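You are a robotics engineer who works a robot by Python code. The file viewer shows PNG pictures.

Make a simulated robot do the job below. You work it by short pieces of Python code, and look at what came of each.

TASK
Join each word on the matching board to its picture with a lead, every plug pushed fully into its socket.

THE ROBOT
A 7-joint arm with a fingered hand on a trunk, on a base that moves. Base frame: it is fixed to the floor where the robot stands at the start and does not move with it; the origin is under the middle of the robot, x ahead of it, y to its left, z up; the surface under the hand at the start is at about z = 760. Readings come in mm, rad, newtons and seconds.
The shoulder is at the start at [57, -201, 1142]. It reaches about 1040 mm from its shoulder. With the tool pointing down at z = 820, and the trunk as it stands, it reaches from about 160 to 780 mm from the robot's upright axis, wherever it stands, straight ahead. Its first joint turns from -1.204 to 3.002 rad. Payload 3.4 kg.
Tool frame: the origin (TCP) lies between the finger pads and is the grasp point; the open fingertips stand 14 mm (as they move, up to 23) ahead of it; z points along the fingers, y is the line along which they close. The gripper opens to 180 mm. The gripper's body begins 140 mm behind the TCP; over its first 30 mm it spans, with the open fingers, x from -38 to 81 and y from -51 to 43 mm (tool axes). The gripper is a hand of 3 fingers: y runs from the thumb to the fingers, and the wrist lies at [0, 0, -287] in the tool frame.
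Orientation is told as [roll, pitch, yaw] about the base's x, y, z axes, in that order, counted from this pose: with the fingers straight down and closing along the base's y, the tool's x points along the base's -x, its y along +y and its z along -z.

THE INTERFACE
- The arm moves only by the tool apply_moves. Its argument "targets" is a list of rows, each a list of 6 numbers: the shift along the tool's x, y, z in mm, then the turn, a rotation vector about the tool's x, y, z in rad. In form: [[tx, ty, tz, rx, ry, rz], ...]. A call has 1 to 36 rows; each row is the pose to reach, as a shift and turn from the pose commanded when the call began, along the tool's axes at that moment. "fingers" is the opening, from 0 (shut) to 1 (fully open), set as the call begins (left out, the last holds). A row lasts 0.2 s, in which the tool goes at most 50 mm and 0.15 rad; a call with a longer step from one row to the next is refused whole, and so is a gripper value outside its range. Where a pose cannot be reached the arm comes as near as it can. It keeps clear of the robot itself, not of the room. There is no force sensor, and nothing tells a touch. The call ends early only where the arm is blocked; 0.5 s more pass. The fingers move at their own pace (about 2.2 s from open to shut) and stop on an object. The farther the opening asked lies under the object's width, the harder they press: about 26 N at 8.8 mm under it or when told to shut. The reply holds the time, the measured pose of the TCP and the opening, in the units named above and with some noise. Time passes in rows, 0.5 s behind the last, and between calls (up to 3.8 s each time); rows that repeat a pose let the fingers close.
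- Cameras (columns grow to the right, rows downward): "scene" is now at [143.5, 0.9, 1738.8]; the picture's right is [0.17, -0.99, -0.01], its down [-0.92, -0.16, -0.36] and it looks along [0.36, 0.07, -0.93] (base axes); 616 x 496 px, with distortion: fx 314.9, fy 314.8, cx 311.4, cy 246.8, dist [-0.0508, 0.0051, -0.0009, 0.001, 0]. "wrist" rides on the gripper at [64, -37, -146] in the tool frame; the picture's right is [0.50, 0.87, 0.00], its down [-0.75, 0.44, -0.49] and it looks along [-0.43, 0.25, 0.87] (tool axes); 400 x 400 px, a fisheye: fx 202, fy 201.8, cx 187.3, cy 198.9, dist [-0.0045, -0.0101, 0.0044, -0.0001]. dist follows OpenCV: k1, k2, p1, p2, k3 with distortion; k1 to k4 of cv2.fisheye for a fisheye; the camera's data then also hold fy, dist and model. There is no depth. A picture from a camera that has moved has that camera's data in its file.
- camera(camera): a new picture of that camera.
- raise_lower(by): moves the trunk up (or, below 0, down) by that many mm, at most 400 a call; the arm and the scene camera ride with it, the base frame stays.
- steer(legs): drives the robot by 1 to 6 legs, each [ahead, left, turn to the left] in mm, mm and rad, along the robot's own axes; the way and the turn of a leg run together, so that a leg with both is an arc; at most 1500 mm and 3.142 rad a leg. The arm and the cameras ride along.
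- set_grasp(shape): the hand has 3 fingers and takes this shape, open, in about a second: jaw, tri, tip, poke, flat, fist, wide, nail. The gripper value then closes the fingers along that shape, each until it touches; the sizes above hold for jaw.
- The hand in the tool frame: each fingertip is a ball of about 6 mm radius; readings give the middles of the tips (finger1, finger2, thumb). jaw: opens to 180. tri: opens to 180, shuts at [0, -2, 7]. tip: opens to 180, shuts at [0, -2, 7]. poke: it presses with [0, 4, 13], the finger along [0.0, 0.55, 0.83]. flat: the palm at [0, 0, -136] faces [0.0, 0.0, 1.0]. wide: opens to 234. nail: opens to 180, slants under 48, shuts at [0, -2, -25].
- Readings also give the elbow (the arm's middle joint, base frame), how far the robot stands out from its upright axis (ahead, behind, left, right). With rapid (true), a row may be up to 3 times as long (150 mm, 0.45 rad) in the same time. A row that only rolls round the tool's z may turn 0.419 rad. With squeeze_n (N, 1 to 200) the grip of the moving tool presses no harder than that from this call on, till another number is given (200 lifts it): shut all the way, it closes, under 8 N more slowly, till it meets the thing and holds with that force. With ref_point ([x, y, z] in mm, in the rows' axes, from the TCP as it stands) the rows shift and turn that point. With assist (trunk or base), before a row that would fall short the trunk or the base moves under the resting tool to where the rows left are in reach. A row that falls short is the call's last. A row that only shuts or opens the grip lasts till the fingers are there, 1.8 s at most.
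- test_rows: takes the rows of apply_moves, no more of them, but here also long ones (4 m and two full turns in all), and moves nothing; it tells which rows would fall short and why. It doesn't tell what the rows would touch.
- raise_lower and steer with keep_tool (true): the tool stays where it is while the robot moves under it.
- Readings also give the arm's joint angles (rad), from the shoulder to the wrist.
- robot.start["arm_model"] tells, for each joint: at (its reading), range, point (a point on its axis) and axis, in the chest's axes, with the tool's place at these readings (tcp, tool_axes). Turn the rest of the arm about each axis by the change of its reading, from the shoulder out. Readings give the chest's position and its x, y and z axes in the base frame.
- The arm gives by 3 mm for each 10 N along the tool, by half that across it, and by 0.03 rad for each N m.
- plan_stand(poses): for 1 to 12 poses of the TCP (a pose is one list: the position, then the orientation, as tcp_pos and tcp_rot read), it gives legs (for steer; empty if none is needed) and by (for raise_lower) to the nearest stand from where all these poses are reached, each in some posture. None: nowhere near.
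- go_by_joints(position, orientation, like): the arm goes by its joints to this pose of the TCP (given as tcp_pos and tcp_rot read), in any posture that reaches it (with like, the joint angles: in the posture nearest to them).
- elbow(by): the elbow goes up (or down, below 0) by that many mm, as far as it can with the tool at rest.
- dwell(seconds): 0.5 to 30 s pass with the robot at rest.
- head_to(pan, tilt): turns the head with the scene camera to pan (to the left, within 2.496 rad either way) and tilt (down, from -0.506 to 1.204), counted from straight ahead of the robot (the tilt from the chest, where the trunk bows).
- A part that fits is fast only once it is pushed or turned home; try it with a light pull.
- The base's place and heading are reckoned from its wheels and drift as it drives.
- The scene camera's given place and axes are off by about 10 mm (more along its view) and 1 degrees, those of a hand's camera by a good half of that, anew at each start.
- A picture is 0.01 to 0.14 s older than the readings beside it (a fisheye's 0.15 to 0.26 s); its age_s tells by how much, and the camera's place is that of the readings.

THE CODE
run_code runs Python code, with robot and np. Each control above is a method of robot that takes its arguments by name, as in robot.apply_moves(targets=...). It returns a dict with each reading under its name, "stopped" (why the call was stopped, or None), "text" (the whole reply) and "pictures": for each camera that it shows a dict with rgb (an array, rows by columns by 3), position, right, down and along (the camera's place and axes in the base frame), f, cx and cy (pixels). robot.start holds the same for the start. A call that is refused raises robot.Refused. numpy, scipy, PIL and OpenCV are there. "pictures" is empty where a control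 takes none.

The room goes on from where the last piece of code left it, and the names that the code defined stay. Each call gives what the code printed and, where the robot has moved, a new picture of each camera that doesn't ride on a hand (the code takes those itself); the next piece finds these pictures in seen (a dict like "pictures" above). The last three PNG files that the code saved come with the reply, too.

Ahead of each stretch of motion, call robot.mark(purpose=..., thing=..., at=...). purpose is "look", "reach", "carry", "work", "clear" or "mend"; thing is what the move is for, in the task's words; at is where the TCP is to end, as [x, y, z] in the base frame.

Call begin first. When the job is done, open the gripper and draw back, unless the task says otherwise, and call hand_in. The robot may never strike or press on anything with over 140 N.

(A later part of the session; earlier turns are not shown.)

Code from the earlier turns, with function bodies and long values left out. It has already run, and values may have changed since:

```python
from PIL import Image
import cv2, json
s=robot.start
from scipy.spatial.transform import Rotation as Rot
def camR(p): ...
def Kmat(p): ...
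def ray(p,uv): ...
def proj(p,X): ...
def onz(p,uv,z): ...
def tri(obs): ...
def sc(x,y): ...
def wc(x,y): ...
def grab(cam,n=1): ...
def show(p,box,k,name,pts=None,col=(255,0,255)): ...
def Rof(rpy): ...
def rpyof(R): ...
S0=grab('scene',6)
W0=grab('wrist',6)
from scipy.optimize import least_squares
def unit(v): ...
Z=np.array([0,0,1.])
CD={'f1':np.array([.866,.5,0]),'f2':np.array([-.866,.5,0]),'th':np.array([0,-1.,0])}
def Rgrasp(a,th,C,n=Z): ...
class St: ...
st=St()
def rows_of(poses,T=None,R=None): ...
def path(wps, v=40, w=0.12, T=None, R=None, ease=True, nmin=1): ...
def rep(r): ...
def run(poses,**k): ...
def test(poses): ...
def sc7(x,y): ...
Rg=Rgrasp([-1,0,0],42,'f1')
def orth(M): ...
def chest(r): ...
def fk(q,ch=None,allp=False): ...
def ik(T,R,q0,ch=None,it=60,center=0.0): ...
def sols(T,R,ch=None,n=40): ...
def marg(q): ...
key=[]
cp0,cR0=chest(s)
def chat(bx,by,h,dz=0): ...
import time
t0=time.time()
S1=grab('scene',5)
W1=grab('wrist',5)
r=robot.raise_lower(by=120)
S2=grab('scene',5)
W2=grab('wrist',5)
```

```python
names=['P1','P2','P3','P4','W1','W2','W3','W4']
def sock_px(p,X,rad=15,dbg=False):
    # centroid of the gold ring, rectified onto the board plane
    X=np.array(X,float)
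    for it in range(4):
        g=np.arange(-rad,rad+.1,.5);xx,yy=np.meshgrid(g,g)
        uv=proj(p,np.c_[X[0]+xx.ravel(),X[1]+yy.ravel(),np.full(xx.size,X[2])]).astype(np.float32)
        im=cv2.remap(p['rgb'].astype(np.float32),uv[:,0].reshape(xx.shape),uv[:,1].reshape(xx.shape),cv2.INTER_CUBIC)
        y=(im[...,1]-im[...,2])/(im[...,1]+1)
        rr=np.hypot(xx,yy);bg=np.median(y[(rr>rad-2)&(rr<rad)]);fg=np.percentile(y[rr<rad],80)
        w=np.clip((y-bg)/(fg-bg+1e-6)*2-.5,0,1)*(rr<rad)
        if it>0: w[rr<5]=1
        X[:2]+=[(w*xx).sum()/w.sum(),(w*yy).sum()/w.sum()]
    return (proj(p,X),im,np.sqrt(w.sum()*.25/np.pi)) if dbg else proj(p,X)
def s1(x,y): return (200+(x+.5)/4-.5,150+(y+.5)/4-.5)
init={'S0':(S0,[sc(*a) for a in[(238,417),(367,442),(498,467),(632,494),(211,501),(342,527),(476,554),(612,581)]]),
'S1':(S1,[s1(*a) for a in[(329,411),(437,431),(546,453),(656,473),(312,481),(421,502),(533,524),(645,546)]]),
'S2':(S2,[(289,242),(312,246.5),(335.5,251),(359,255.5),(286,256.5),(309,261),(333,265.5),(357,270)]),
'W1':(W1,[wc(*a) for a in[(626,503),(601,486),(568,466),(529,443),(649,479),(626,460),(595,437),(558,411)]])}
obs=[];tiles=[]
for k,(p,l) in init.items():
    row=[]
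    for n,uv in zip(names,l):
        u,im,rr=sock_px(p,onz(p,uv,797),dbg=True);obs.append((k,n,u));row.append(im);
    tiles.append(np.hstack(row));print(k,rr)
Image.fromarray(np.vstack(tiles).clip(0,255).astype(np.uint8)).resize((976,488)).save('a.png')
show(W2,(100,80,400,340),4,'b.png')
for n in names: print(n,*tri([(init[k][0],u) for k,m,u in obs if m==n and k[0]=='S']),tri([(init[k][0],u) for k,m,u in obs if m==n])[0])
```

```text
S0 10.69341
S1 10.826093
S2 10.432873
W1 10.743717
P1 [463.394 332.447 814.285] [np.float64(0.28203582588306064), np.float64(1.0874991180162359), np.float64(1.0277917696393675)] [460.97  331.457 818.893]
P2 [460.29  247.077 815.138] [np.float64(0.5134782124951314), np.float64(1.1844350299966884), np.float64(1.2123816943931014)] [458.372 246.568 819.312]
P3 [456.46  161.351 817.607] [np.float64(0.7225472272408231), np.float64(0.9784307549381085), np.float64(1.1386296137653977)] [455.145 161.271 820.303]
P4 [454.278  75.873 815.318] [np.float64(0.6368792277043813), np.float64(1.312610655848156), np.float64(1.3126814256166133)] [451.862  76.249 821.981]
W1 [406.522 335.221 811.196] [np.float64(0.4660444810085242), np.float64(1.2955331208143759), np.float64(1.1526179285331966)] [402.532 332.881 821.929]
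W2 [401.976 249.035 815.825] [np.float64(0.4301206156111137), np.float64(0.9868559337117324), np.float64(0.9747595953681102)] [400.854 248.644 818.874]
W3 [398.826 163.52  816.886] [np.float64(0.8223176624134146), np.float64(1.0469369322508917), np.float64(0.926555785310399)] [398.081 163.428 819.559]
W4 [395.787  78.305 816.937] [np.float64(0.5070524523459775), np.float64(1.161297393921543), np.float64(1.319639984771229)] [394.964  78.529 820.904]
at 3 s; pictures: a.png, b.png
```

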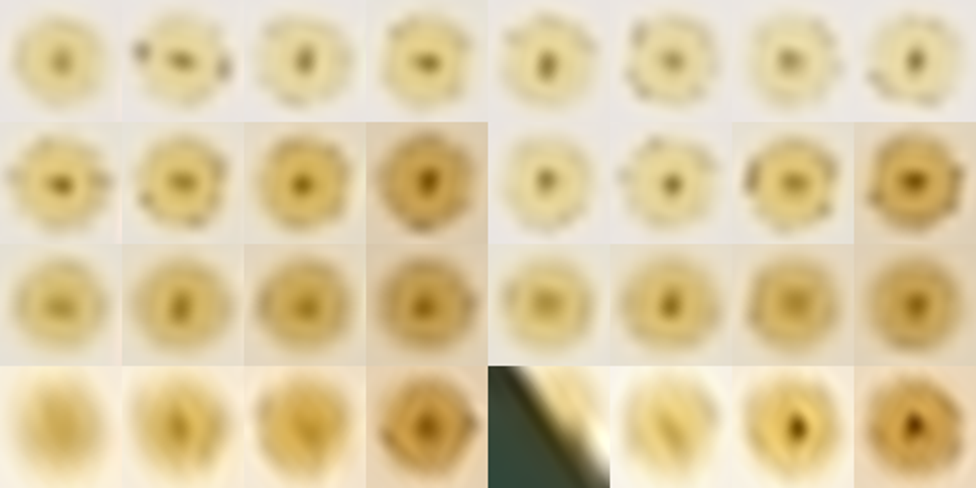

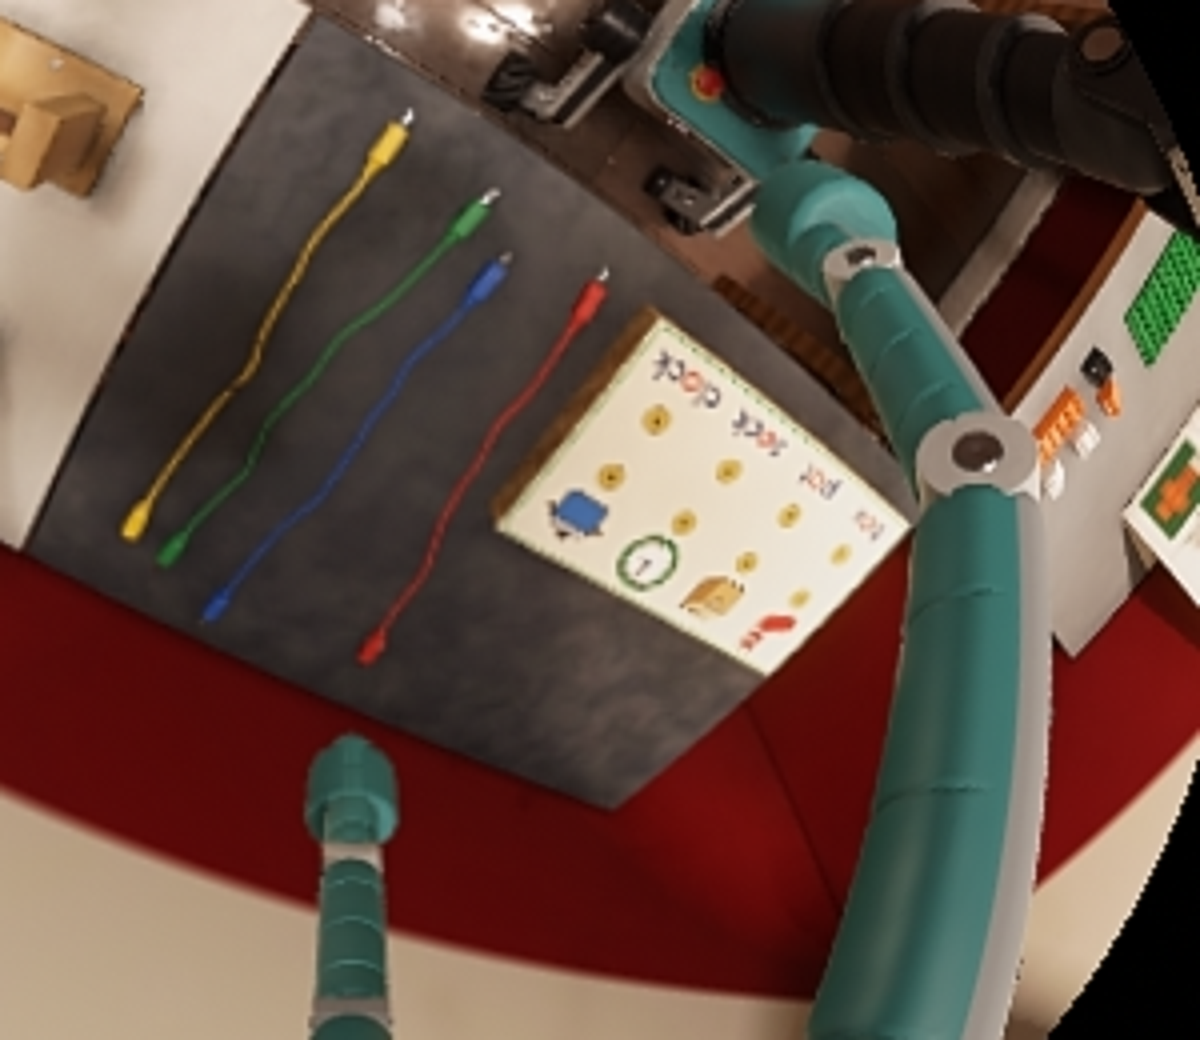

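```python
ch=chest(st.last)
o=[]
for T,R in key:
    q,e=ik(T+[0,0,15],R,[1.4,.5,-1.7,1.7,2.0,-1.5,-.8],ch,it=70,center=.3);o.append(marg(q) if e<3e-3 else -1)
print(np.round(o,2))
q0=np.array(st.last['joint angles'])
Rm=Rgrasp([-1,0,0],58,'f1');Tm=np.array([400,-30,970.])
for qi in ([1.4,.7,-1.7,1.7,2.0,-1.5,-.8],[1.4,.7,-1.7,1.7,-1.0,1.5,2]):
    qm,e=ik(Tm,Rm,qi,ch,it=90,center=.3);print(qm,e)
    for t in np.linspace(0,1,11):
        T,R,pts,_=fk(q0+(qm-q0)*t,ch,True);print(round(t,1),T.round(),R[:,2].round(2),pts[3].round(),pts[5].round())
print(onz(S1,s1(327,47),778),onz(S1,s1(1128,200),778))
```

```text
[0.31 0.26 0.27 0.25 0.39 0.45 0.23 0.21 0.21 0.3  0.26 0.38 0.65 0.38 0.54 0.35]
[ 1.715  0.836 -1.77   1.926  2.098 -1.71  -1.016] 1.3816516245202872e-15
0.0 [ 361. -202. 1194.] [-0. -0. -1.] [  22. -302. 1535.] [ 362. -201. 1481.]
0.1 [ 435. -144. 1232.] [ 0.32  0.43 -0.85] [  -7. -343. 1484.] [ 344. -266. 1475.]
0.2 [ 513. -144. 1307.] [ 0.61  0.62 -0.5 ] [ -19. -375. 1426.] [ 337. -321. 1449.]
0.3 [ 581. -202. 1360.] [ 0.82  0.55 -0.16] [ -13. -398. 1366.] [ 346. -360. 1407.]
0.4 [ 640. -275. 1347.] [ 0.94  0.35 -0.03] [  11. -411. 1312.] [ 371. -375. 1357.]
0.5 [ 690. -309. 1266.] [ 0.97  0.19 -0.14] [  50. -414. 1268.] [ 411. -364. 1307.]
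0.6 [ 715. -275. 1148.] [ 0.9   0.17 -0.41] [ 101. -407. 1238.] [ 458. -325. 1265.]
0.7 [ 694. -186. 1037.] [ 0.67  0.27 -0.69] [ 157. -390. 1226.] [ 502. -262. 1236.]
0.8 [619. -90. 963.] [ 0.29  0.33 -0.9 ] [ 213. -365. 1231.] [ 535. -186. 1220.]
0.9 [509. -32. 940.] [-0.15  0.25 -0.96] [ 265. -333. 1253.] [ 552. -105. 1214.]
1.0 [400. -30. 970.] [-0.53 -0.   -0.85] [ 307. -294. 1290.] [ 552.  -30. 1214.]
[ 1.701  0.81  -1.914  1.574 -1.128  1.725  1.763] 2.6639763011218927e-16
0.0 [ 361. -202. 1194.] [-0. -0. -1.] [  22. -302. 1535.] [ 362. -201. 1481.]
0.1 [ 348. -235. 1172.] [ 0.01  0.13 -0.99] [  -7. -344. 1483.] [ 344. -274. 1456.]
0.2 [ 340. -247. 1137.] [ 0.01  0.27 -0.96] [ -18. -376. 1423.] [ 336. -325. 1413.]
0.3 [ 339. -238. 1096.] [-0.02  0.4  -0.92] [ -11. -399. 1363.] [ 344. -352. 1359.]
0.4 [ 346. -211. 1057.] [-0.08  0.5  -0.86] [  14. -411. 1308.] [ 367. -354. 1305.]
0.5 [ 355. -172. 1024.] [-0.16  0.55 -0.82] [  54. -413. 1263.] [ 402. -331. 1259.]
0.6 [ 365. -127. 1000.] [-0.27  0.56 -0.78] [ 105. -405. 1232.] [ 443. -287. 1225.]
0.7 [373. -85. 983.] [-0.38  0.5  -0.78] [ 162. -388. 1219.] [ 482. -229. 1206.]
0.8 [380. -52. 972.] [-0.47  0.38 -0.79] [ 219. -361. 1224.] [ 515. -162. 1200.]
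0.9 [387. -32. 967.] [-0.53  0.21 -0.82] [ 271. -327. 1245.] [ 538.  -93. 1204.]
1.0 [400. -30. 970.] [-0.53  0.   -0.85] [ 314. -287. 1282.] [ 552.  -30. 1214.]
[822.937 412.709 778.   ] [ 786.909 -314.66   778.   ]
at 3 s; pictures: none, as the robot has not moved
```

```python
for (x,y) in [(403,335),(461,332),(401,249),(455,161)]:
  for th in (10,35):
    o=[]
    for yaw in (30,0,-30,-50):
        n=Rot.from_euler('z',yaw,degrees=True).apply([-1,0,0])
        q,e=ik(np.array([x,y,845.]),Rgrasp([0,0,-1],th,'f1',n),[1.5,.4,-1.7,1.7,-1.3,1.5,2.3],ch,it=70,center=.3)
        o.append((yaw,round(q[6],2),round(marg(q),2),round(e,3)))
    print(x,y,th,np.array(o).tolist(),q)
for T,R in key:
    q,e=ik(T+[0,0,15],R,[1.5,.4,-1.7,1.7,-1.3,1.5,2],ch,it=70,center=.3);print(T,q,round(marg(q),2),round(e,3))
```

```text
403 335 10 [[30.0, 2.16, 0.5, 0.0], [0.0, 2.67, 0.33, 0.0], [-30.0, 3.0, 0.0, 0.027], [-50.0, 3.0, 0.0, 0.17]] [ 0.803 -0.115 -1.032  1.591 -2.645  2.007  3.002]
403 335 35 [[30.0, 2.36, 0.28, 0.0], [0.0, 2.86, 0.14, 0.0], [-30.0, 3.0, 0.0, 0.175], [-50.0, 3.0, 0.0, 0.429]] [ 0.878 -0.284 -1.312  1.476 -2.862  2.007  3.002]
461 332 10 [[30.0, 2.0, 0.52, 0.0], [0.0, 2.53, 0.46, 0.0], [-30.0, 2.98, 0.02, 0.0], [-50.0, 3.0, 0.0, 0.056]] [ 0.944 -0.087 -1.075  1.416 -2.516  1.981  3.002]
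461 332 35 [[30.0, 2.25, 0.34, 0.0], [0.0, 2.77, 0.23, 0.0], [-30.0, 3.0, 0.0, 0.017], [-50.0, 3.0, 0.0, 0.229]] [ 0.961 -0.264 -1.282  1.332 -2.854  2.007  3.002]
401 249 10 [[30.0, 2.13, 0.62, 0.0], [0.0, 2.65, 0.36, 0.0], [-30.0, 3.0, 0.0, 0.016], [-50.0, 3.0, 0.0, 0.2]] [ 0.795  0.101 -1.021  1.804 -2.533  2.007  3.002]
401 249 35 [[30.0, 2.22, 0.24, 0.0], [0.0, 2.81, 0.17, 0.0], [-30.0, 3.0, 0.0, 0.234], [-50.0, 3.0, 0.0, 0.544]] [ 0.848 -0.077 -1.288  1.773 -2.862  2.007  3.002]
455 161 10 [[30.0, 1.87, 0.63, 0.0], [0.0, 2.43, 0.56, 0.0], [-30.0, 2.9, 0.1, 0.0], [-50.0, 3.0, 0.0, 0.031]] [ 0.908  0.347 -1.05   1.8   -2.344  1.979  3.002]
455 161 35 [[30.0, 1.92, 0.29, 0.0], [0.0, 2.61, 0.22, 0.0], [-30.0, 3.0, 0.0, 0.013], [-50.0, 3.0, 0.0, 0.345]] [ 0.924  0.174 -1.26   1.846 -2.761  2.007  3.002]
[358. -10. 770.] [ 1.265  0.607 -1.889  1.197 -1.185  1.708  1.595] 0.3 0.0
[383. -87. 770.] [ 1.282  0.669 -1.905  1.071 -1.22   1.769  1.412] 0.24 0.0
[ 351. -123.  770.] [ 1.271  0.789 -1.892  1.188 -1.264  1.752  1.413] 0.25 0.0
[ 334. -200.  770.] [ 1.261  0.913 -1.881  1.174 -1.331  1.775  1.282] 0.23 0.0
[405. 340. 830.] [ 1.243  0.011 -1.606  1.802 -2.353  1.7    2.795] 0.21 0.0
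[463. 338. 830.] [ 1.303  0.041 -1.613  1.679 -2.303  1.583  2.693] 0.31 0.0
[405. 253. 830.] [ 1.201  0.247 -1.567  2.023 -2.391  1.723  2.751] 0.25 0.0
[463. 165. 830.] [ 1.203  0.519 -1.507  2.055 -2.37   1.582  2.55 ] 0.42 0.0
[615. 125. 770.] [ 1.427  0.026 -2.032  1.285 -2.314  1.581  2.271] 0.43 0.0
[680. 100. 770.] [ 1.419  0.041 -2.011  1.103 -2.326  1.46   2.12 ] 0.44 0.0
[620. -20. 770.] [ 1.443  0.379 -2.021  1.54  -2.454  1.525  2.23 ] 0.41 0.0
[ 640. -100.  770.] [ 1.426  0.556 -1.978  1.556 -2.532  1.434  2.119] 0.33 0.0
[463. 251. 830.] [ 1.27   0.459 -1.568  1.467 -1.441  1.213  1.958] 0.79 0.0
[405. 166. 830.] [ 1.209  0.72  -1.531  1.745 -1.493  1.214  1.976] 0.77 0.0
[463.  78. 830.] [ 1.223  0.829 -1.514  1.579 -1.384  1.277  1.693] 0.73 0.0
[405.  80. 830.] [ 1.17   0.914 -1.49   1.776 -1.448  1.246  1.804] 0.74 0.0
at 3 s; pictures: none, as the robot has not moved
```

```python
Rm=Rgrasp([-1,-.05,0],52,'f1');Tm=np.array([405,-15,950.])
qm,e=ik(Tm,Rm,[1.6,.7,-1.9,1.5,-1.1,1.7,1.7],ch,it=90,center=.3);print(qm,e)
robot.mark(purpose='reach',thing='red lead, near plug',at=Tm.tolist())
r=robot.go_by_joints(position=Tm.tolist(),orientation=rpyof(Rm).tolist(),like=qm.tolist())
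st.T,st.R,st.last=Tm,Rm,r;rep(r);print(r['text'])
W3=grab('wrist',6);show(W3,(0,0,400,400),3,'a.png')
```

```text
[ 1.654  0.698 -1.959  1.443 -1.08   1.763  1.682] 8.380214867134488e-16
t 8.4 stopped None tcp [406.1 -14.  950.9] err(base) [1.1 1.  0.9] rot err [0.005 0.004 0.002] grip 180.0
  tips [[82.9, 48.5, 7.4], [-82.3, 48.0, 7.7], [-0.2, -96.4, 7.4]] q [1.621, 0.707, -1.906, 1.456, -1.103, 1.784, 1.709] elbow [341.5, -255.8, 1259.8]
time: 8.4
tcp_pos: [406.1, -14.0, 950.9]
tcp_rot: [0.38, 0.562, 0.688]
grip_width: 180.0
shape: jaw
fingertips: [[82.9, 48.5, 7.4], [-82.3, 48.0, 7.7], [-0.2, -96.4, 7.4]]
joint angles: [1.621, 0.707, -1.906, 1.456, -1.103, 1.784, 1.709]
elbow: [341.5, -255.8, 1259.8]
trunk travel left (down, up): [-370.0, 172.0]
robot x, y, heading: [5.0, 173.2, -0.001]
stands out: [675.0, 261.0, 255.0, 515.0]
chest position: [13.8, 167.5, 1264.9]
chest axes: [[0.9996, -0.0032, -0.0291], [0.0033, 1.0, 0.0041], [0.0291, -0.0042, 0.9996]]
head pan, tilt: [0.169, 1.201]
at 8 s; pictures: scene, a.png
```

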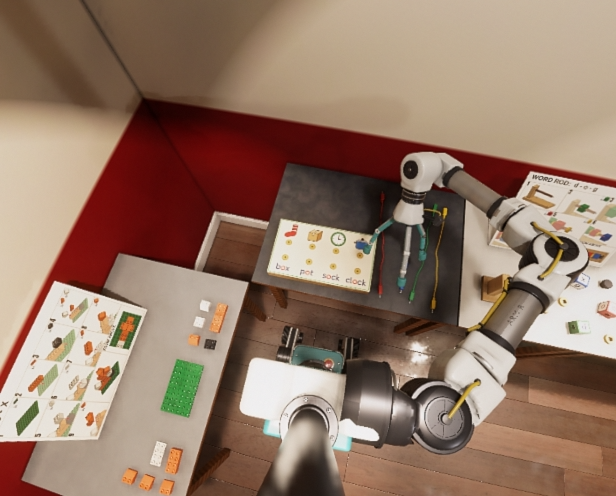

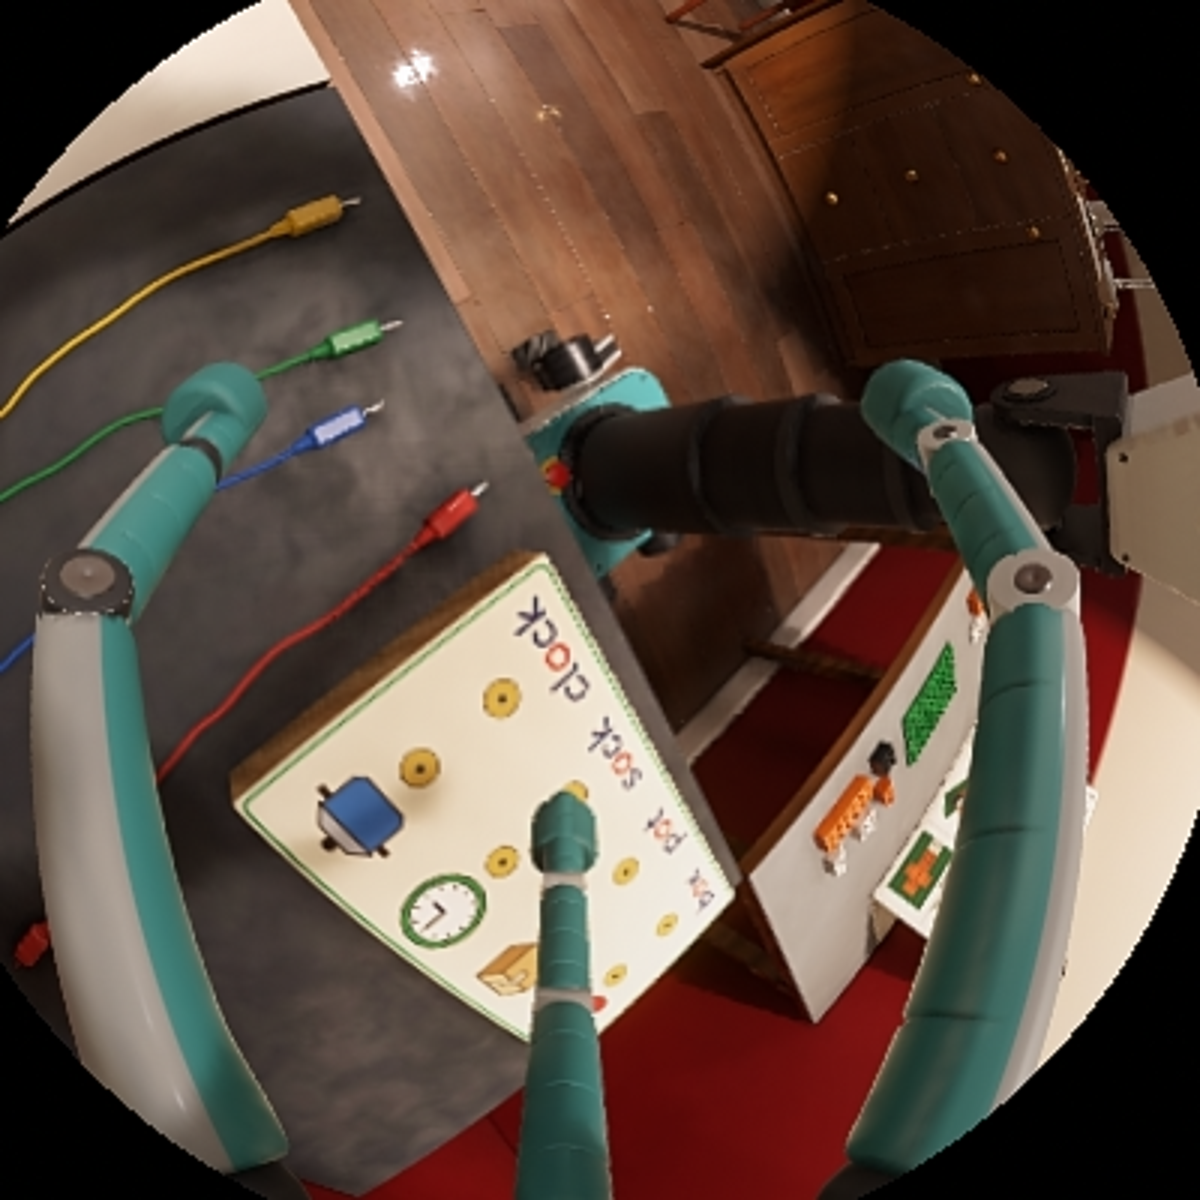

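```python
W3=grab('wrist',12)
show(W3,(80,55,180,195),8,'a.png')
```

```text
at 8 s; pictures: a.png
```

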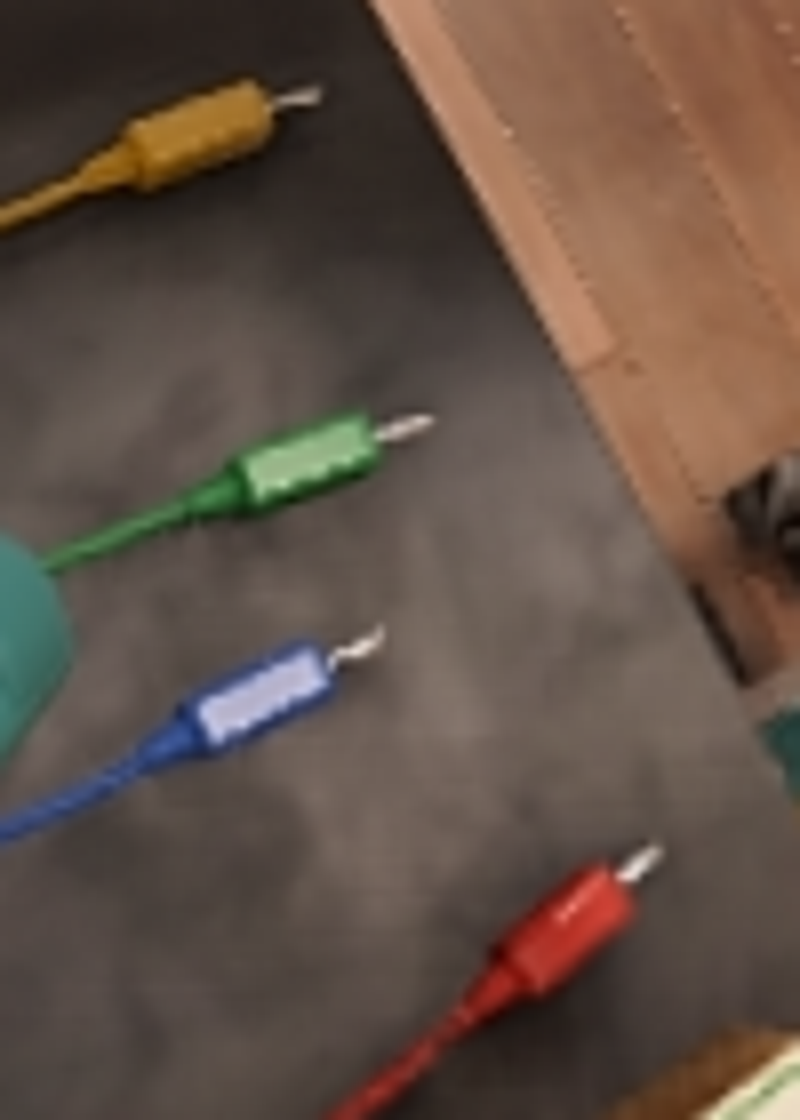

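```python
V={'S0':S0,'S1':S1,'S2':S2,'W0':W0,'W1':W1,'W2':W2,'W3':W3}
obs=[o for o in obs if not(o[0]=='W1' and o[1]=='W1')]
SK={n:tri([(V[k],u) for k,m,u in obs if m==n])[0] for n in names}
def w2(x,y): return (100+(x+.5)/4-.5,80+(y+.5)/4-.5)
def w3(x,y): return ((x+.5)/3-.5,(y+.5)/3-.5)
def z3(x,y): return (80+(x+.5)/8-.5,55+(y+.5)/8-.5)
tiles=[]
for k,l in {'W2':dict(zip(names,[w2(*a) for a in[(799,598),(746,562),(683,522),(611,476),(841,553),(790,515),(729,470),(656,420)]])),
 'W3':{'P1':w3(616,974),'P3':w3(502,861),'P4':w3(419,768),'W1':w3(667,923),'W2':w3(625,870),'W4':w3(502,697)},
 'W0':{'P4':wc(611,484),'W4':wc(628,458),'P3':wc(635,501)}}.items():
    for n,uv in l.items():
        u,im,rr=sock_px(V[k],onz(V[k],uv,816),dbg=True);obs.append((k,n,u));tiles.append(im)
Image.fromarray(np.hstack(tiles).clip(0,255).astype(np.uint8)).save('a.png')
# plug body middles (by eye)
man={'S0':{'rn':sc7(131,856),'bn':sc7(308,824),'gn':sc7(380,914),'yn':sc7(550,982),'rf':sc7(194,126),'bf':sc7(492,126),'gf':sc7(606,208),'yf':sc7(682,238)},
'S1':{'rn':s1(749,632),'bn':s1(848,611),'gn':s1(892,663),'yn':s1(992,701),'rf':s1(756,204),'bf':s1(927,204),'gf':s1(993,253),'yf':s1(1039,271)},
'W1':{'rn':wc(520,340),'bn':wc(459,327),'gn':wc(451,290),'yn':wc(400,244),'bf':wc(299,508),'gf':wc(272,480),'yf':wc(252,465)},
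'W2':{'rn':w2(589,301),'bn':w2(487,281),'gn':w2(471,220),'yn':w2(388,145),'rf':w2(373,647),'bf':w2(216,604),'gf':w2(172,549),'yf':w2(136,522)},
'W0':{'rn':wc(604,402),'bn':wc(560,393),'gn':wc(560,360),'yn':wc(523,321),'rf':wc(470,557),'yf':wc(355,508)},
'W3':{'rn':z3(565,928),'bn':z3(256,701),'gn':z3(305,464),'yn':z3(199,136)}}
for k,l in man.items():
    for n,u in l.items(): obs.append((k,n,np.array(u)))
def corr(p,d):
    R=camR(p);q=dict(p);q['position']=p['position']+R@d[:3];R=R@Rot.from_rotvec(d[3:]).as_matrix()
    q['right'],q['down'],q['along']=R.T;return q
def moved(p,dt,dr,c=None):
    q=dict(p);R=Rot.from_rotvec(dr).as_matrix();c=p['position'] if c is None else c
    q['position']=c+R@(p['position']-c)+dt
    for k in('right','down','along'): q[k]=R@p[k]
    return q
def BA(verbose=True):
    global DW,DS,SK,PL,VC,BAcov
    ks=list(V);pn=sorted({n for k,n,u in obs if n not in names})
    def unpack(x):
        dw,ds,dr=x[:6],x[6:12],x[12:15];zb,zp=x[15:17];i=17
        P={}
        for n in names: P[n]=np.r_[x[i:i+2],zb];i+=2
        for n in pn: P[n]=np.r_[x[i:i+2],zp];i+=2
        C={}
        for k in ks:
            p=corr(V[k],dw if k[0]=='W' else ds)
            if k in('S0','W0'): p=moved(p,np.r_[dr[:2],0],[0,0,dr[2]],np.zeros(3))
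            C[k]=moved(p,x[i:i+3],x[i+3:i+6]);i+=6
        return dw,ds,dr,P,C
    x0=np.r_[np.zeros(15),816,786,np.ravel([SK[n][:2] for n in names]),np.ravel([tri([(V[k],u) for k,m,u in obs if m==n])[0][:2] for n in pn]),np.zeros(6*len(ks))]
    def f(x):
        dw,ds,dr,P,C=unpack(x);e=[]
        for k in ks:
            l=[(n,u) for kk,n,u in obs if kk==k]
            if l: e.append(((np.atleast_2d(proj(C[k],[P[n] for n,u in l]))-np.array([u for n,u in l]))/np.array([[.15 if n in names else .3] for n,u in l])).ravel())
        e+=[dw/np.r_[3,3,5,.007,.007,.007],ds/np.r_[7,7,12,.012,.012,.012],dr/[3,3,.005],x[-6*len(ks):]/np.tile([.3,.3,.3,.0012,.0012,.0012],len(ks))]
        return np.concatenate(e)
    o=least_squares(f,x0,x_scale='jac',loss='soft_l1',f_scale=2)
    DW,DS,dr,P,VC=unpack(o.x);SK={n:P[n] for n in names};PL={n:P[n] for n in pn}
    BAcov=np.linalg.inv(o.jac.T@o.jac);sd=np.sqrt(np.diag(BAcov))
    if verbose:
        print('rms',np.sqrt(np.mean(o.fun**2)),'DW',DW,sd[:6],'\nDS',DS,sd[6:12],'drift',dr,'z',o.x[15:17],sd[15:19])
        for n in P: print(n,P[n].round(1),end='; ')
        print()
        for k in ks: print(k,np.round(np.sqrt(np.mean([np.sum((proj(VC[k],P[n])-u)**2) for kk,n,u in obs if kk==k])),2),end=' ')
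        print()
BA()
p=VC['W3']
for nm,pts in {'r':[(662,846),(616,883),(515,972),(470,1015)],'b':[(385,632),(325,668),(190,733),(135,762)],'g':[(435,420),(374,437),(237,490),(185,508)],'y':[(324,93),(267,108),(133,163),(80,185)]}.items():
    X=np.array([onz(p,z3(*a),PL['rn'][2]) for a in pts]);print(nm,np.linalg.norm(np.diff(X,axis=0),axis=1),unit(X[0]-X[3]))
```

```text
rms 0.755687947137276 DW [-0.697  1.17   5.609 -0.01  -0.007  0.   ] [2.408 2.585 1.864 0.002 0.003 0.003] 
DS [  6.473 -13.543  12.426  -0.005  -0.016  -0.007] [3.509 4.237 3.924 0.004 0.003 0.003] drift [ 0.791 -0.609  0.   ] z [801.525 769.476] [2.905 3.012 2.594 3.15 ]
P1 [474.7 345.7 801.5]; P2 [472.7 259.6 801.5]; P3 [470.4 173.4 801.5]; P4 [468.2  87.3 801.5]; W1 [416.6 347.2 801.5]; W2 [414.3 261.  801.5]; W3 [412.1 174.7 801.5]; W4 [409.7  88.7 801.5]; bf [ 761.8 -119.6  769.5]; bn [394.6 -75.8 769.5]; gf [ 725.8 -178.7  769.5]; gn [ 360.7 -111.1  769.5]; rf [735.1  27.9 769.5]; rn [366.4  -1.5 769.5]; yf [ 715.3 -217.   769.5]; yn [ 344.9 -187.3  769.5]; 
S0 0.18 S1 0.18 S2 0.06 W0 0.55 W1 0.35 W2 0.25 W3 0.19 
r [13.287 29.061 12.986] [-0.997 -0.083  0.   ]
b [14.39  29.823 12.056] [-0.994  0.105  0.   ]
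g [13.636 30.409 11.009] [-0.983  0.181  0.   ]
y [12.983 30.932 11.785] [-0.997  0.079  0.   ]
at 8 s; pictures: a.png
```

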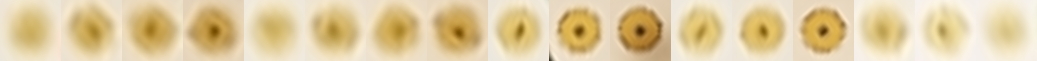

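```python
a=unit([-.997,-.083,0]);Rg=Rgrasp(a,42,'f1')
Mt=-7.5*CD['f1']+[0,0,7]
M=PL['rn']-8*a
Tp=M-Rg@Mt+[12,0,50]
robot.mark(purpose='reach',thing='red lead, near plug',at=(M-Rg@Mt).tolist())
r=run(path([(Tp,Rg)],v=18,nmin=9),fingers=30/180)
print(r['pictures'].keys())
W4=grab('wrist',10);S4=grab('scene',6)
def tipsW(r): return np.array(r['tcp_pos'])+np.array(r['fingertips'])@Rof(r['tcp_rot']).T
show(corr(W4,DW),(0,0,400,400),3,'a.png');show(W4,(130,110,250,230),8,'b.png',proj(corr(W4,DW),np.vstack([tipsW(r),PL['rn']])))
show(S4,(350,190,450,320),8,'c.png',proj(corr(S4,DS),tipsW(r)))
```

```text
t 10.7 stopped None tcp [385.4  -0.1 830.1] err(base) [-1.162  0.672  0.366] rot err [ 0.003  0.003 -0.004] grip 37.1
  tips [[19.6, 12.1, 5.9], [-20.1, 13.2, 6.5], [0.2, -21.5, 6.4]] q [1.398, 0.536, -1.988, 1.187, -1.107, 1.751, 1.557] elbow [365.1, -201.2, 1183.4]
dict_keys([])
at 11 s; pictures: scene, a.png, b.png, c.png
```

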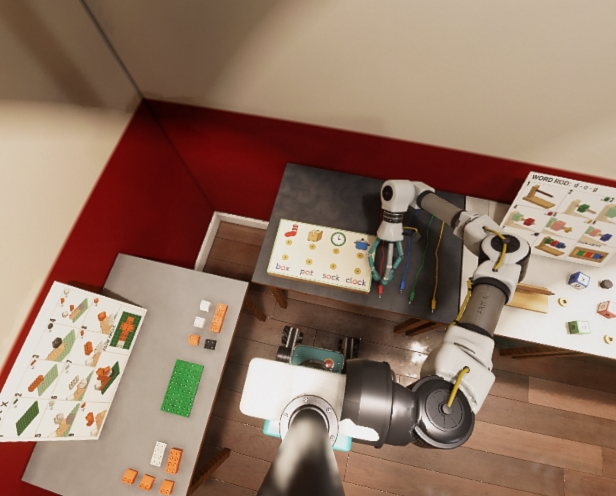

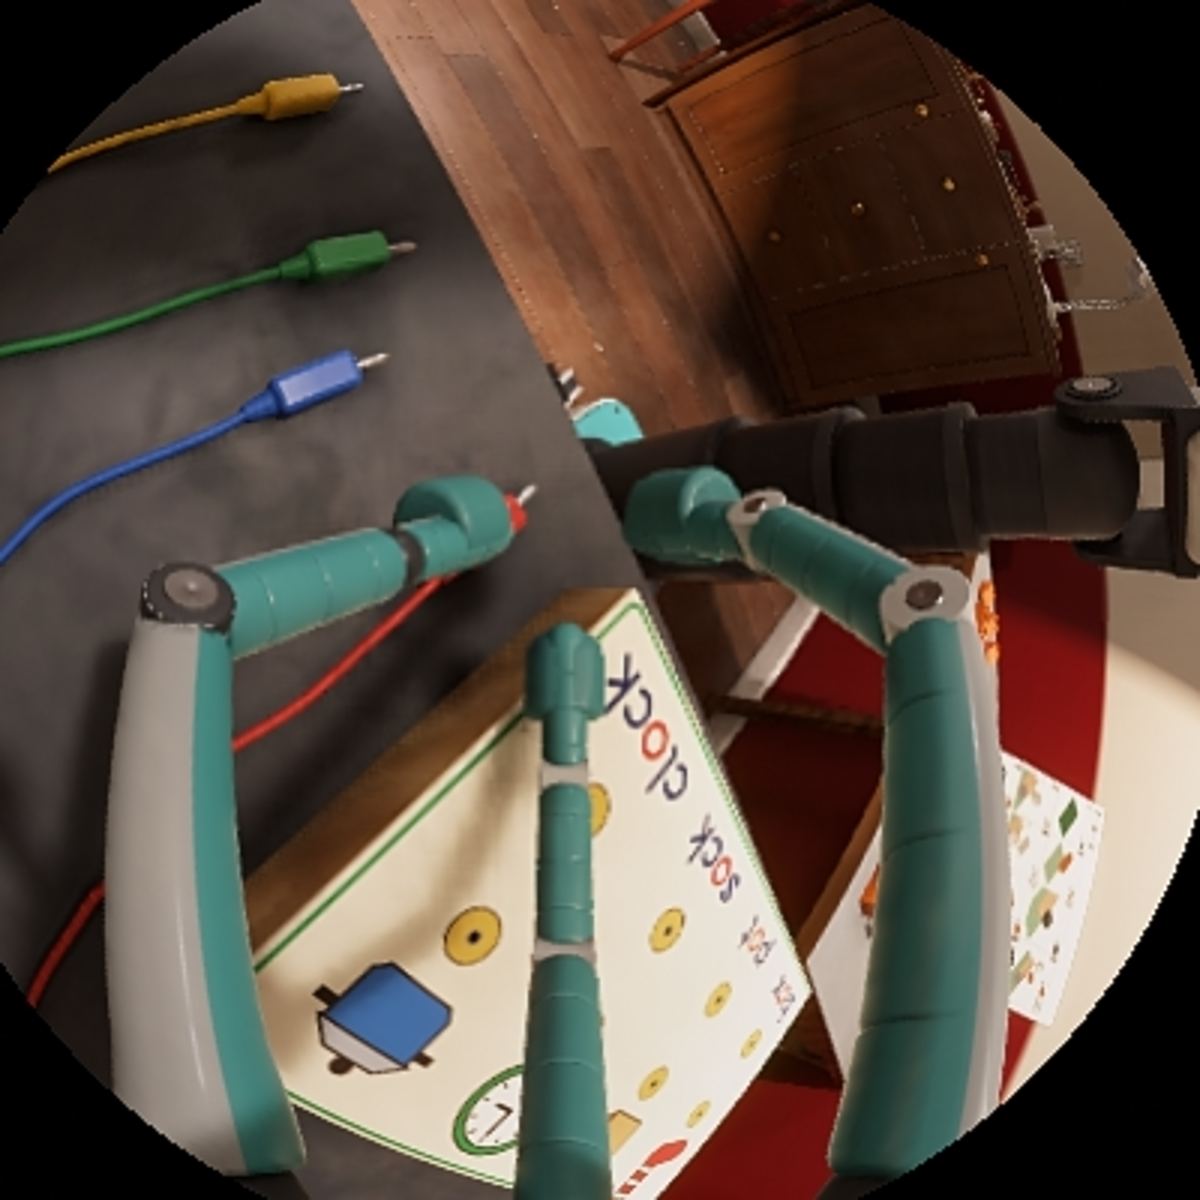

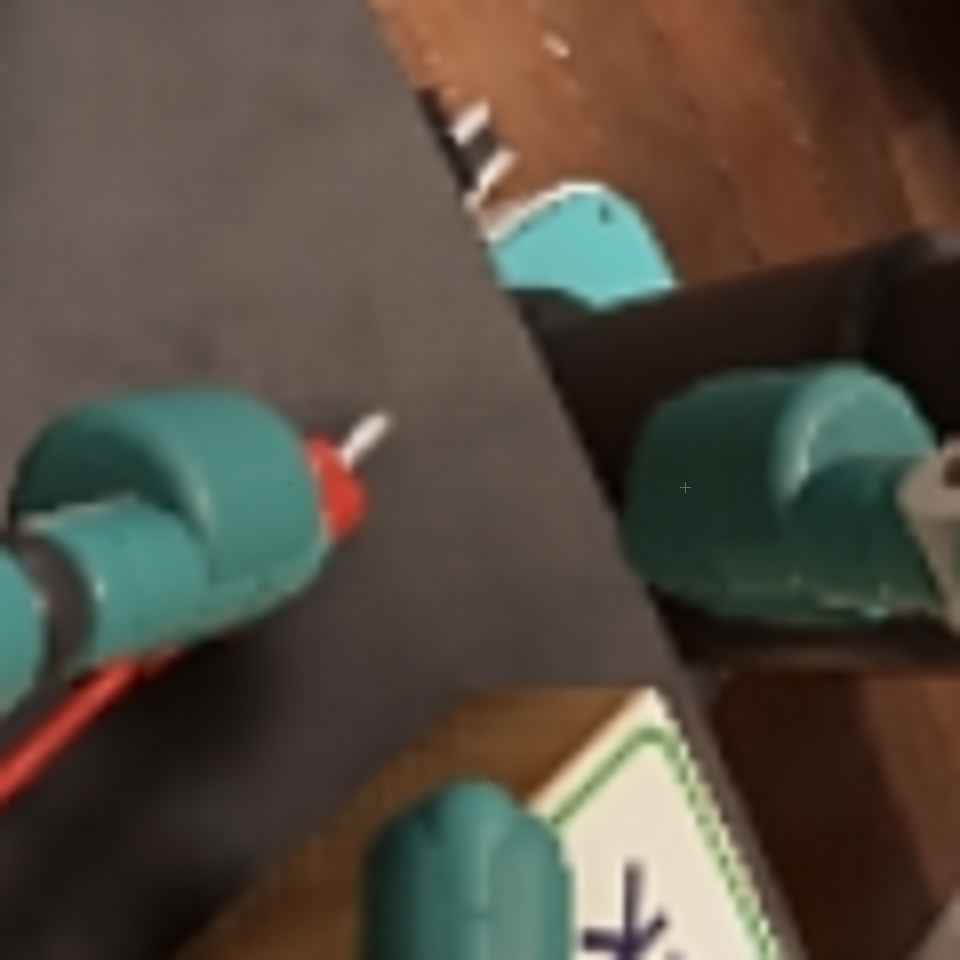

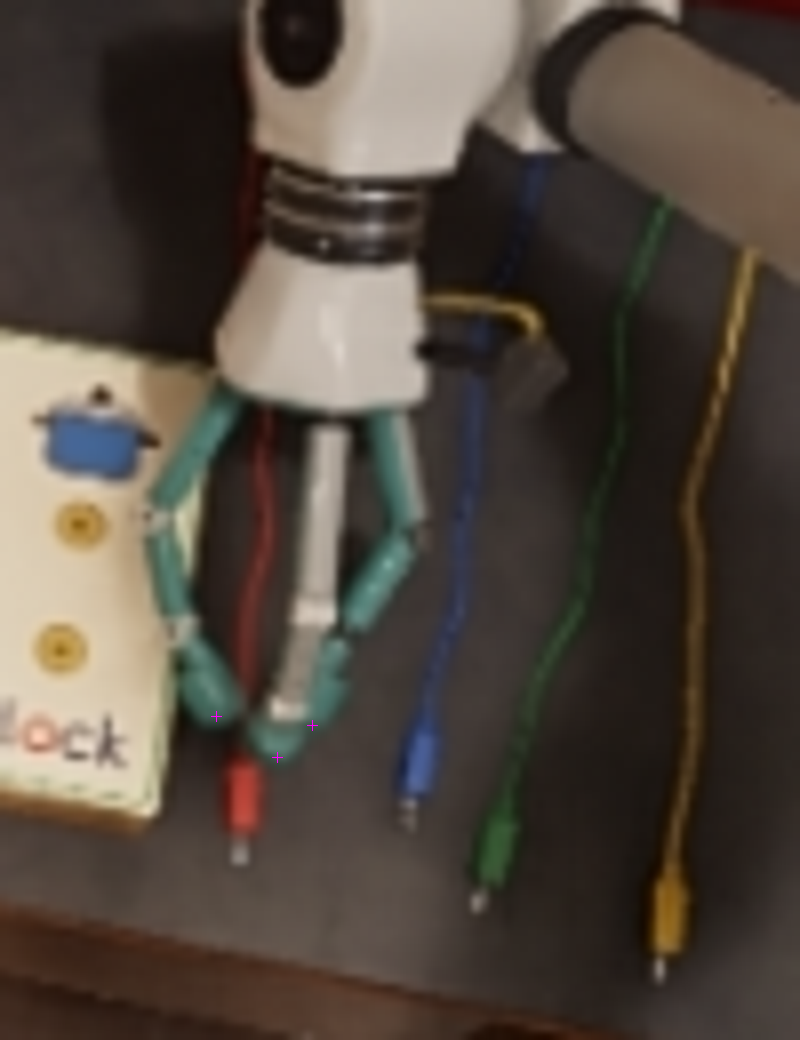

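```python
def totool(p,T,R):
    q=dict(p);q['position']=R.T@(p['position']-T)
    for k in('right','down','along'): q[k]=R.T@p[k]
    return q
CT0=dict(W4);CT0.update(position=np.array([64,-37,-146.]))
rr=robot.camera(camera='wrist');print(rr['text'])
acc=[]
for i in range(12):
    rr=robot.camera(camera='wrist')
    if 'tcp_pos' in rr:
        q=totool(rr['pictures']['wrist'],np.array(rr['tcp_pos']),Rof(rr['tcp_rot']));acc.append(np.r_[q['position'],q['right'],q['down'],q['along'],np.ravel(rr['fingertips']),rr['tcp_pos'],rr['tcp_rot']])
print(np.mean(acc,0),np.std(acc,0))
```

```text
taken
numpy/_core/fromnumeric.py:3860: RuntimeWarning: Mean of empty slice.
  return _methods._mean(a, axis=axis, dtype=dtype,
numpy/_core/_methods.py:144: RuntimeWarning: invalid value encountered in scalar divide
  ret = ret.dtype.type(ret / rcount)
numpy/_core/_methods.py:222: RuntimeWarning: Degrees of freedom <= 0 for slice
  ret = _var(a, axis=axis, dtype=dtype, out=out, ddof=ddof,
numpy/_core/_methods.py:180: RuntimeWarning: invalid value encountered in divide
  arrmean = um.true_divide(arrmean, div, out=arrmean,
numpy/_core/_methods.py:214: RuntimeWarning: invalid value encountered in scalar divide
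  ret = ret.dtype.type(ret / rcount)
nan nan
at 11 s; pictures: none, as the robot has not moved
```

```python
ps=[robot.camera(camera='wrist')['pictures']['wrist'] for i in range(8)]
print(np.std([np.r_[q['position'],q['along']*1000] for q in ps],0))
al=unit([-64,37,146*1.0]);
for p,rd in [(W0,s),(W4,st.last)]:
    q=totool(p,np.array(rd['tcp_pos']),Rof(rd['tcp_rot']));print(q['position'],q['right'],q['down'],q['along'])
def z4(x,y): return ((x+.5)/3-.5,(y+.5)/3-.5)
V['W4']=W4;V['S4']=S4;tiles=[]
for k,l in {'W4':['P1','P2','P4','W1','W2','W3'],'S4':['P1','P2','P3','P4','W1','W2','W3','W4']}.items():
    p=corr(V[k],DW if k[0]=='W' else DS)
    for n in l:
        u,im,rr=sock_px(p,SK[n],dbg=True);obs.append((k,n,u));tiles.append(im)
Image.fromarray(np.hstack(tiles).clip(0,255).astype(np.uint8)).save('a.png')
show(W4,(60,15,150,150),8,'b.png',proj(corr(W4,DW),[PL[n] for n in('bn','gn','yn')]))
show(W4,(20,140,340,260),4,'c.png')
```

```text
[0. 0. 0. 0. 0. 0.]
[  65.03   -37.681 -146.033] [ 0.5    0.866 -0.001] [-0.754  0.434 -0.494] [-0.427  0.247  0.87 ]
[  63.757  -36.126 -144.942] [0.502 0.865 0.004] [-0.753  0.439 -0.491] [-0.426  0.244  0.871]
at 11 s; pictures: a.png, b.png, c.png
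```

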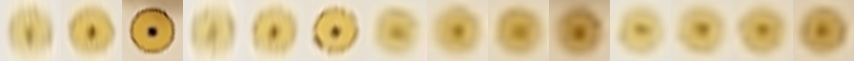

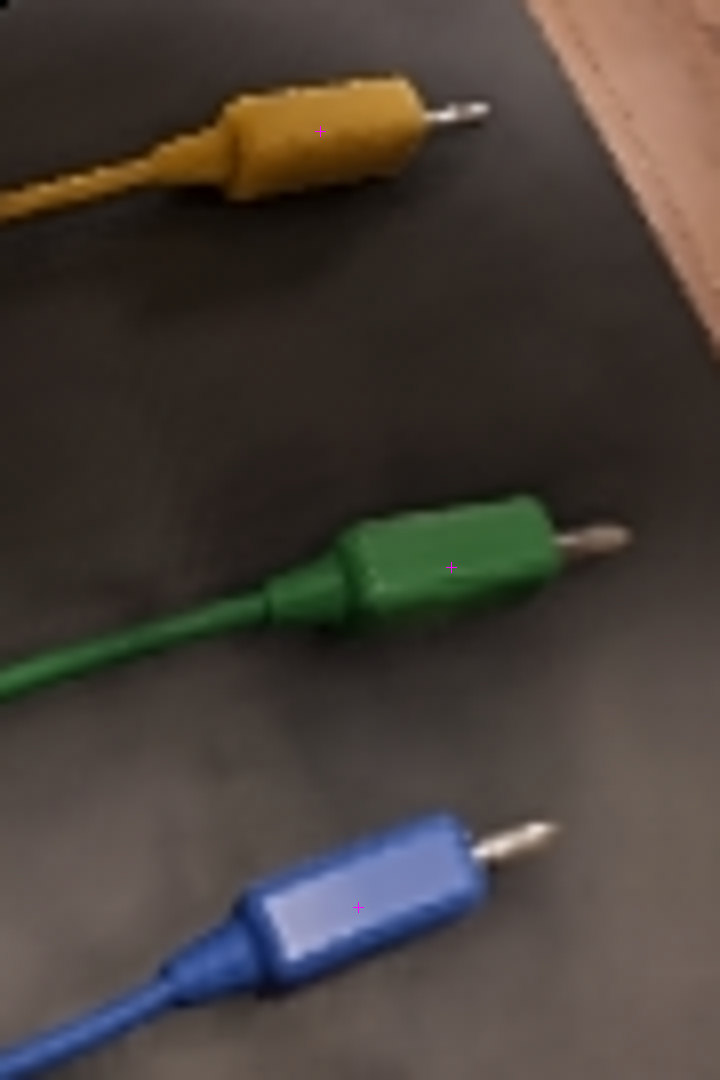

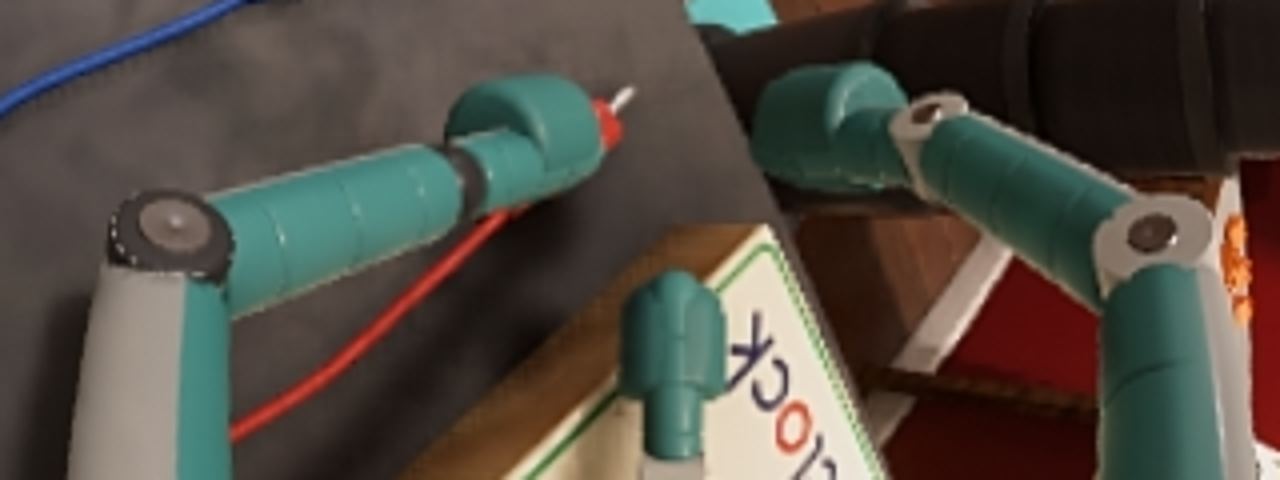

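```python
def z4(x,y): return (60+(x+.5)/8-.5,15+(y+.5)/8-.5)
for n,u in {'yn':(320,137),'gn':(449,562),'bn':(361,905)}.items(): obs.append(('W4',n,np.array(z4(*u))))
BA()
cr=np.array([.5,.866025,0]);ca=unit([-.4265,.2462,.8703]);cd=np.cross(ca,cr);CPOS=np.array([64.1,-37,-146.]);CROT=np.array([cr,cd,ca]).T
def toolpose(p):
    R=orth(camR(p))@CROT.T;return p['position']-R@CPOS,R
def camtool():
    q=dict(W4);q['position']=CPOS.copy();q['right'],q['down'],q['along']=CROT.T;return corr(q,DW)
print(toolpose(W4)[0],st.T,Rot.from_matrix(toolpose(W4)[1]@st.R.T).as_rotvec())
def onplane(p,uv,n,d):
    v=ray(p,uv);return p['position']+v*(d-p['position']@n)/(v@n)
ct=camtool()
def c4(x,y): return (20+(x+.5)/4-.5,140+(y+.5)/4-.5)
for nm,C,l in[('th','th',[((172,222),8),((465,180),3),((520,90),0),((470,105),0)]),('f1','f1',[((1152,232),8),((928,113),7)])]:
    c=CD[C];n=np.cross(Z,c);n=n*np.sign(n@CPOS)
    for u,d in l:
        X=onplane(ct,c4(*u),n,d);print(nm,u,X@c,X[2])
p=VC['W4']
for u in[(638,590),(258,968),(812,990)]: print(onz(p,w3(*u),SK['P1'][2]))
p=VC['W3']
for u in[(546,553),(235,803),(737,886)]: print(onz(p,w3(*u),SK['P1'][2]))
print(tri([(VC['W3'],w3(512,552)),(VC['W4'],w3(568,590))]))
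```

```text
rms 0.7288649974040391 DW [-1.128  1.886  5.213 -0.008 -0.006  0.   ] [2.204 2.533 1.649 0.002 0.002 0.002] 
DS [  5.714 -13.793  11.669  -0.005  -0.016  -0.007] [3.379 4.055 3.551 0.004 0.003 0.002] drift [ 0.707 -1.222  0.   ] z [800.827 768.54 ] [2.215 2.327 2.328 2.983]
P1 [474.9 346.1 800.8]; P2 [472.7 260.  800.8]; P3 [470.5 173.7 800.8]; P4 [468.3  87.4 800.8]; W1 [416.6 347.7 800.8]; W2 [414.3 261.4 800.8]; W3 [412.1 175.1 800.8]; W4 [409.8  88.9 800.8]; bf [ 762.4 -119.9  768.5]; bn [394.5 -75.9 768.5]; gf [ 726.3 -179.1  768.5]; gn [ 360.7 -111.8  768.5]; rf [735.6  27.8 768.5]; rn [366.3  -1.4 768.5]; yf [ 715.8 -217.5  768.5]; yn [ 344.9 -187.6  768.5]; 
S0 0.18 S1 0.19 S2 0.06 W0 0.58 W1 0.37 W2 0.26 W3 0.18 W4 0.18 S4 0.07 
[384.502   0.333 829.268] [386.562  -0.772 829.734] [ 0.002  0.    -0.   ]
th (172, 222) 61.58139292670457 -83.78584285368814
th (465, 180) 37.34499496978517 -42.00152091058649
th (520, 90) 36.17890801339937 4.665912792108543
th (470, 105) 42.85534358184948 -12.032218509277499
f1 (1152, 232) 57.18579088068159 -81.95038398658255
f1 (928, 113) 45.523799896798074 -34.84571849383963
[344.369  40.708 800.827]
[519.207  39.019 800.827]
[352.545 398.424 800.827]
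[343.397  39.895 800.827]
[551.732  34.996 800.827]
[346.851 390.786 800.827]
(array([345.199,  40.568, 762.942]), [np.float64(0.21920445546514608), np.float64(0.21920445546501865)])
at 11 s; pictures: none, as the robot has not moved
```

```python
W4b=grab('wrist',6);print(W4b['position']-W4['position'],W4b['age_s'],np.abs(W4b['rgb'].astype(float)-W4['rgb']).max())
show(W4b,(130,140,250,250),8,'a.png',proj(camtool(),st.last['fingertips']))
r=robot.test_rows(targets=[[0,0,0,0,0,0]]);print({k:v for k,v in r.items() if k!='pictures'})
```

```text
[-0. -0.  0.] 0.158 8.0
{'stopped': None, 'text': 'every row is in reach\nfingertips at the last pose, as now bent (base frame): [[376.0, -2.0, 837.0], [387.0, 11.0, 823.0], [390.0, -14.0, 821.0]]', 'every row is in reach': '', 'fingertips at the last pose, as now bent (base frame)': [[376.0, -2.0, 837.0], [387.0, 11.0, 823.0], [390.0, -14.0, 821.0]]}
at 11 s; pictures: scene, a.png
```

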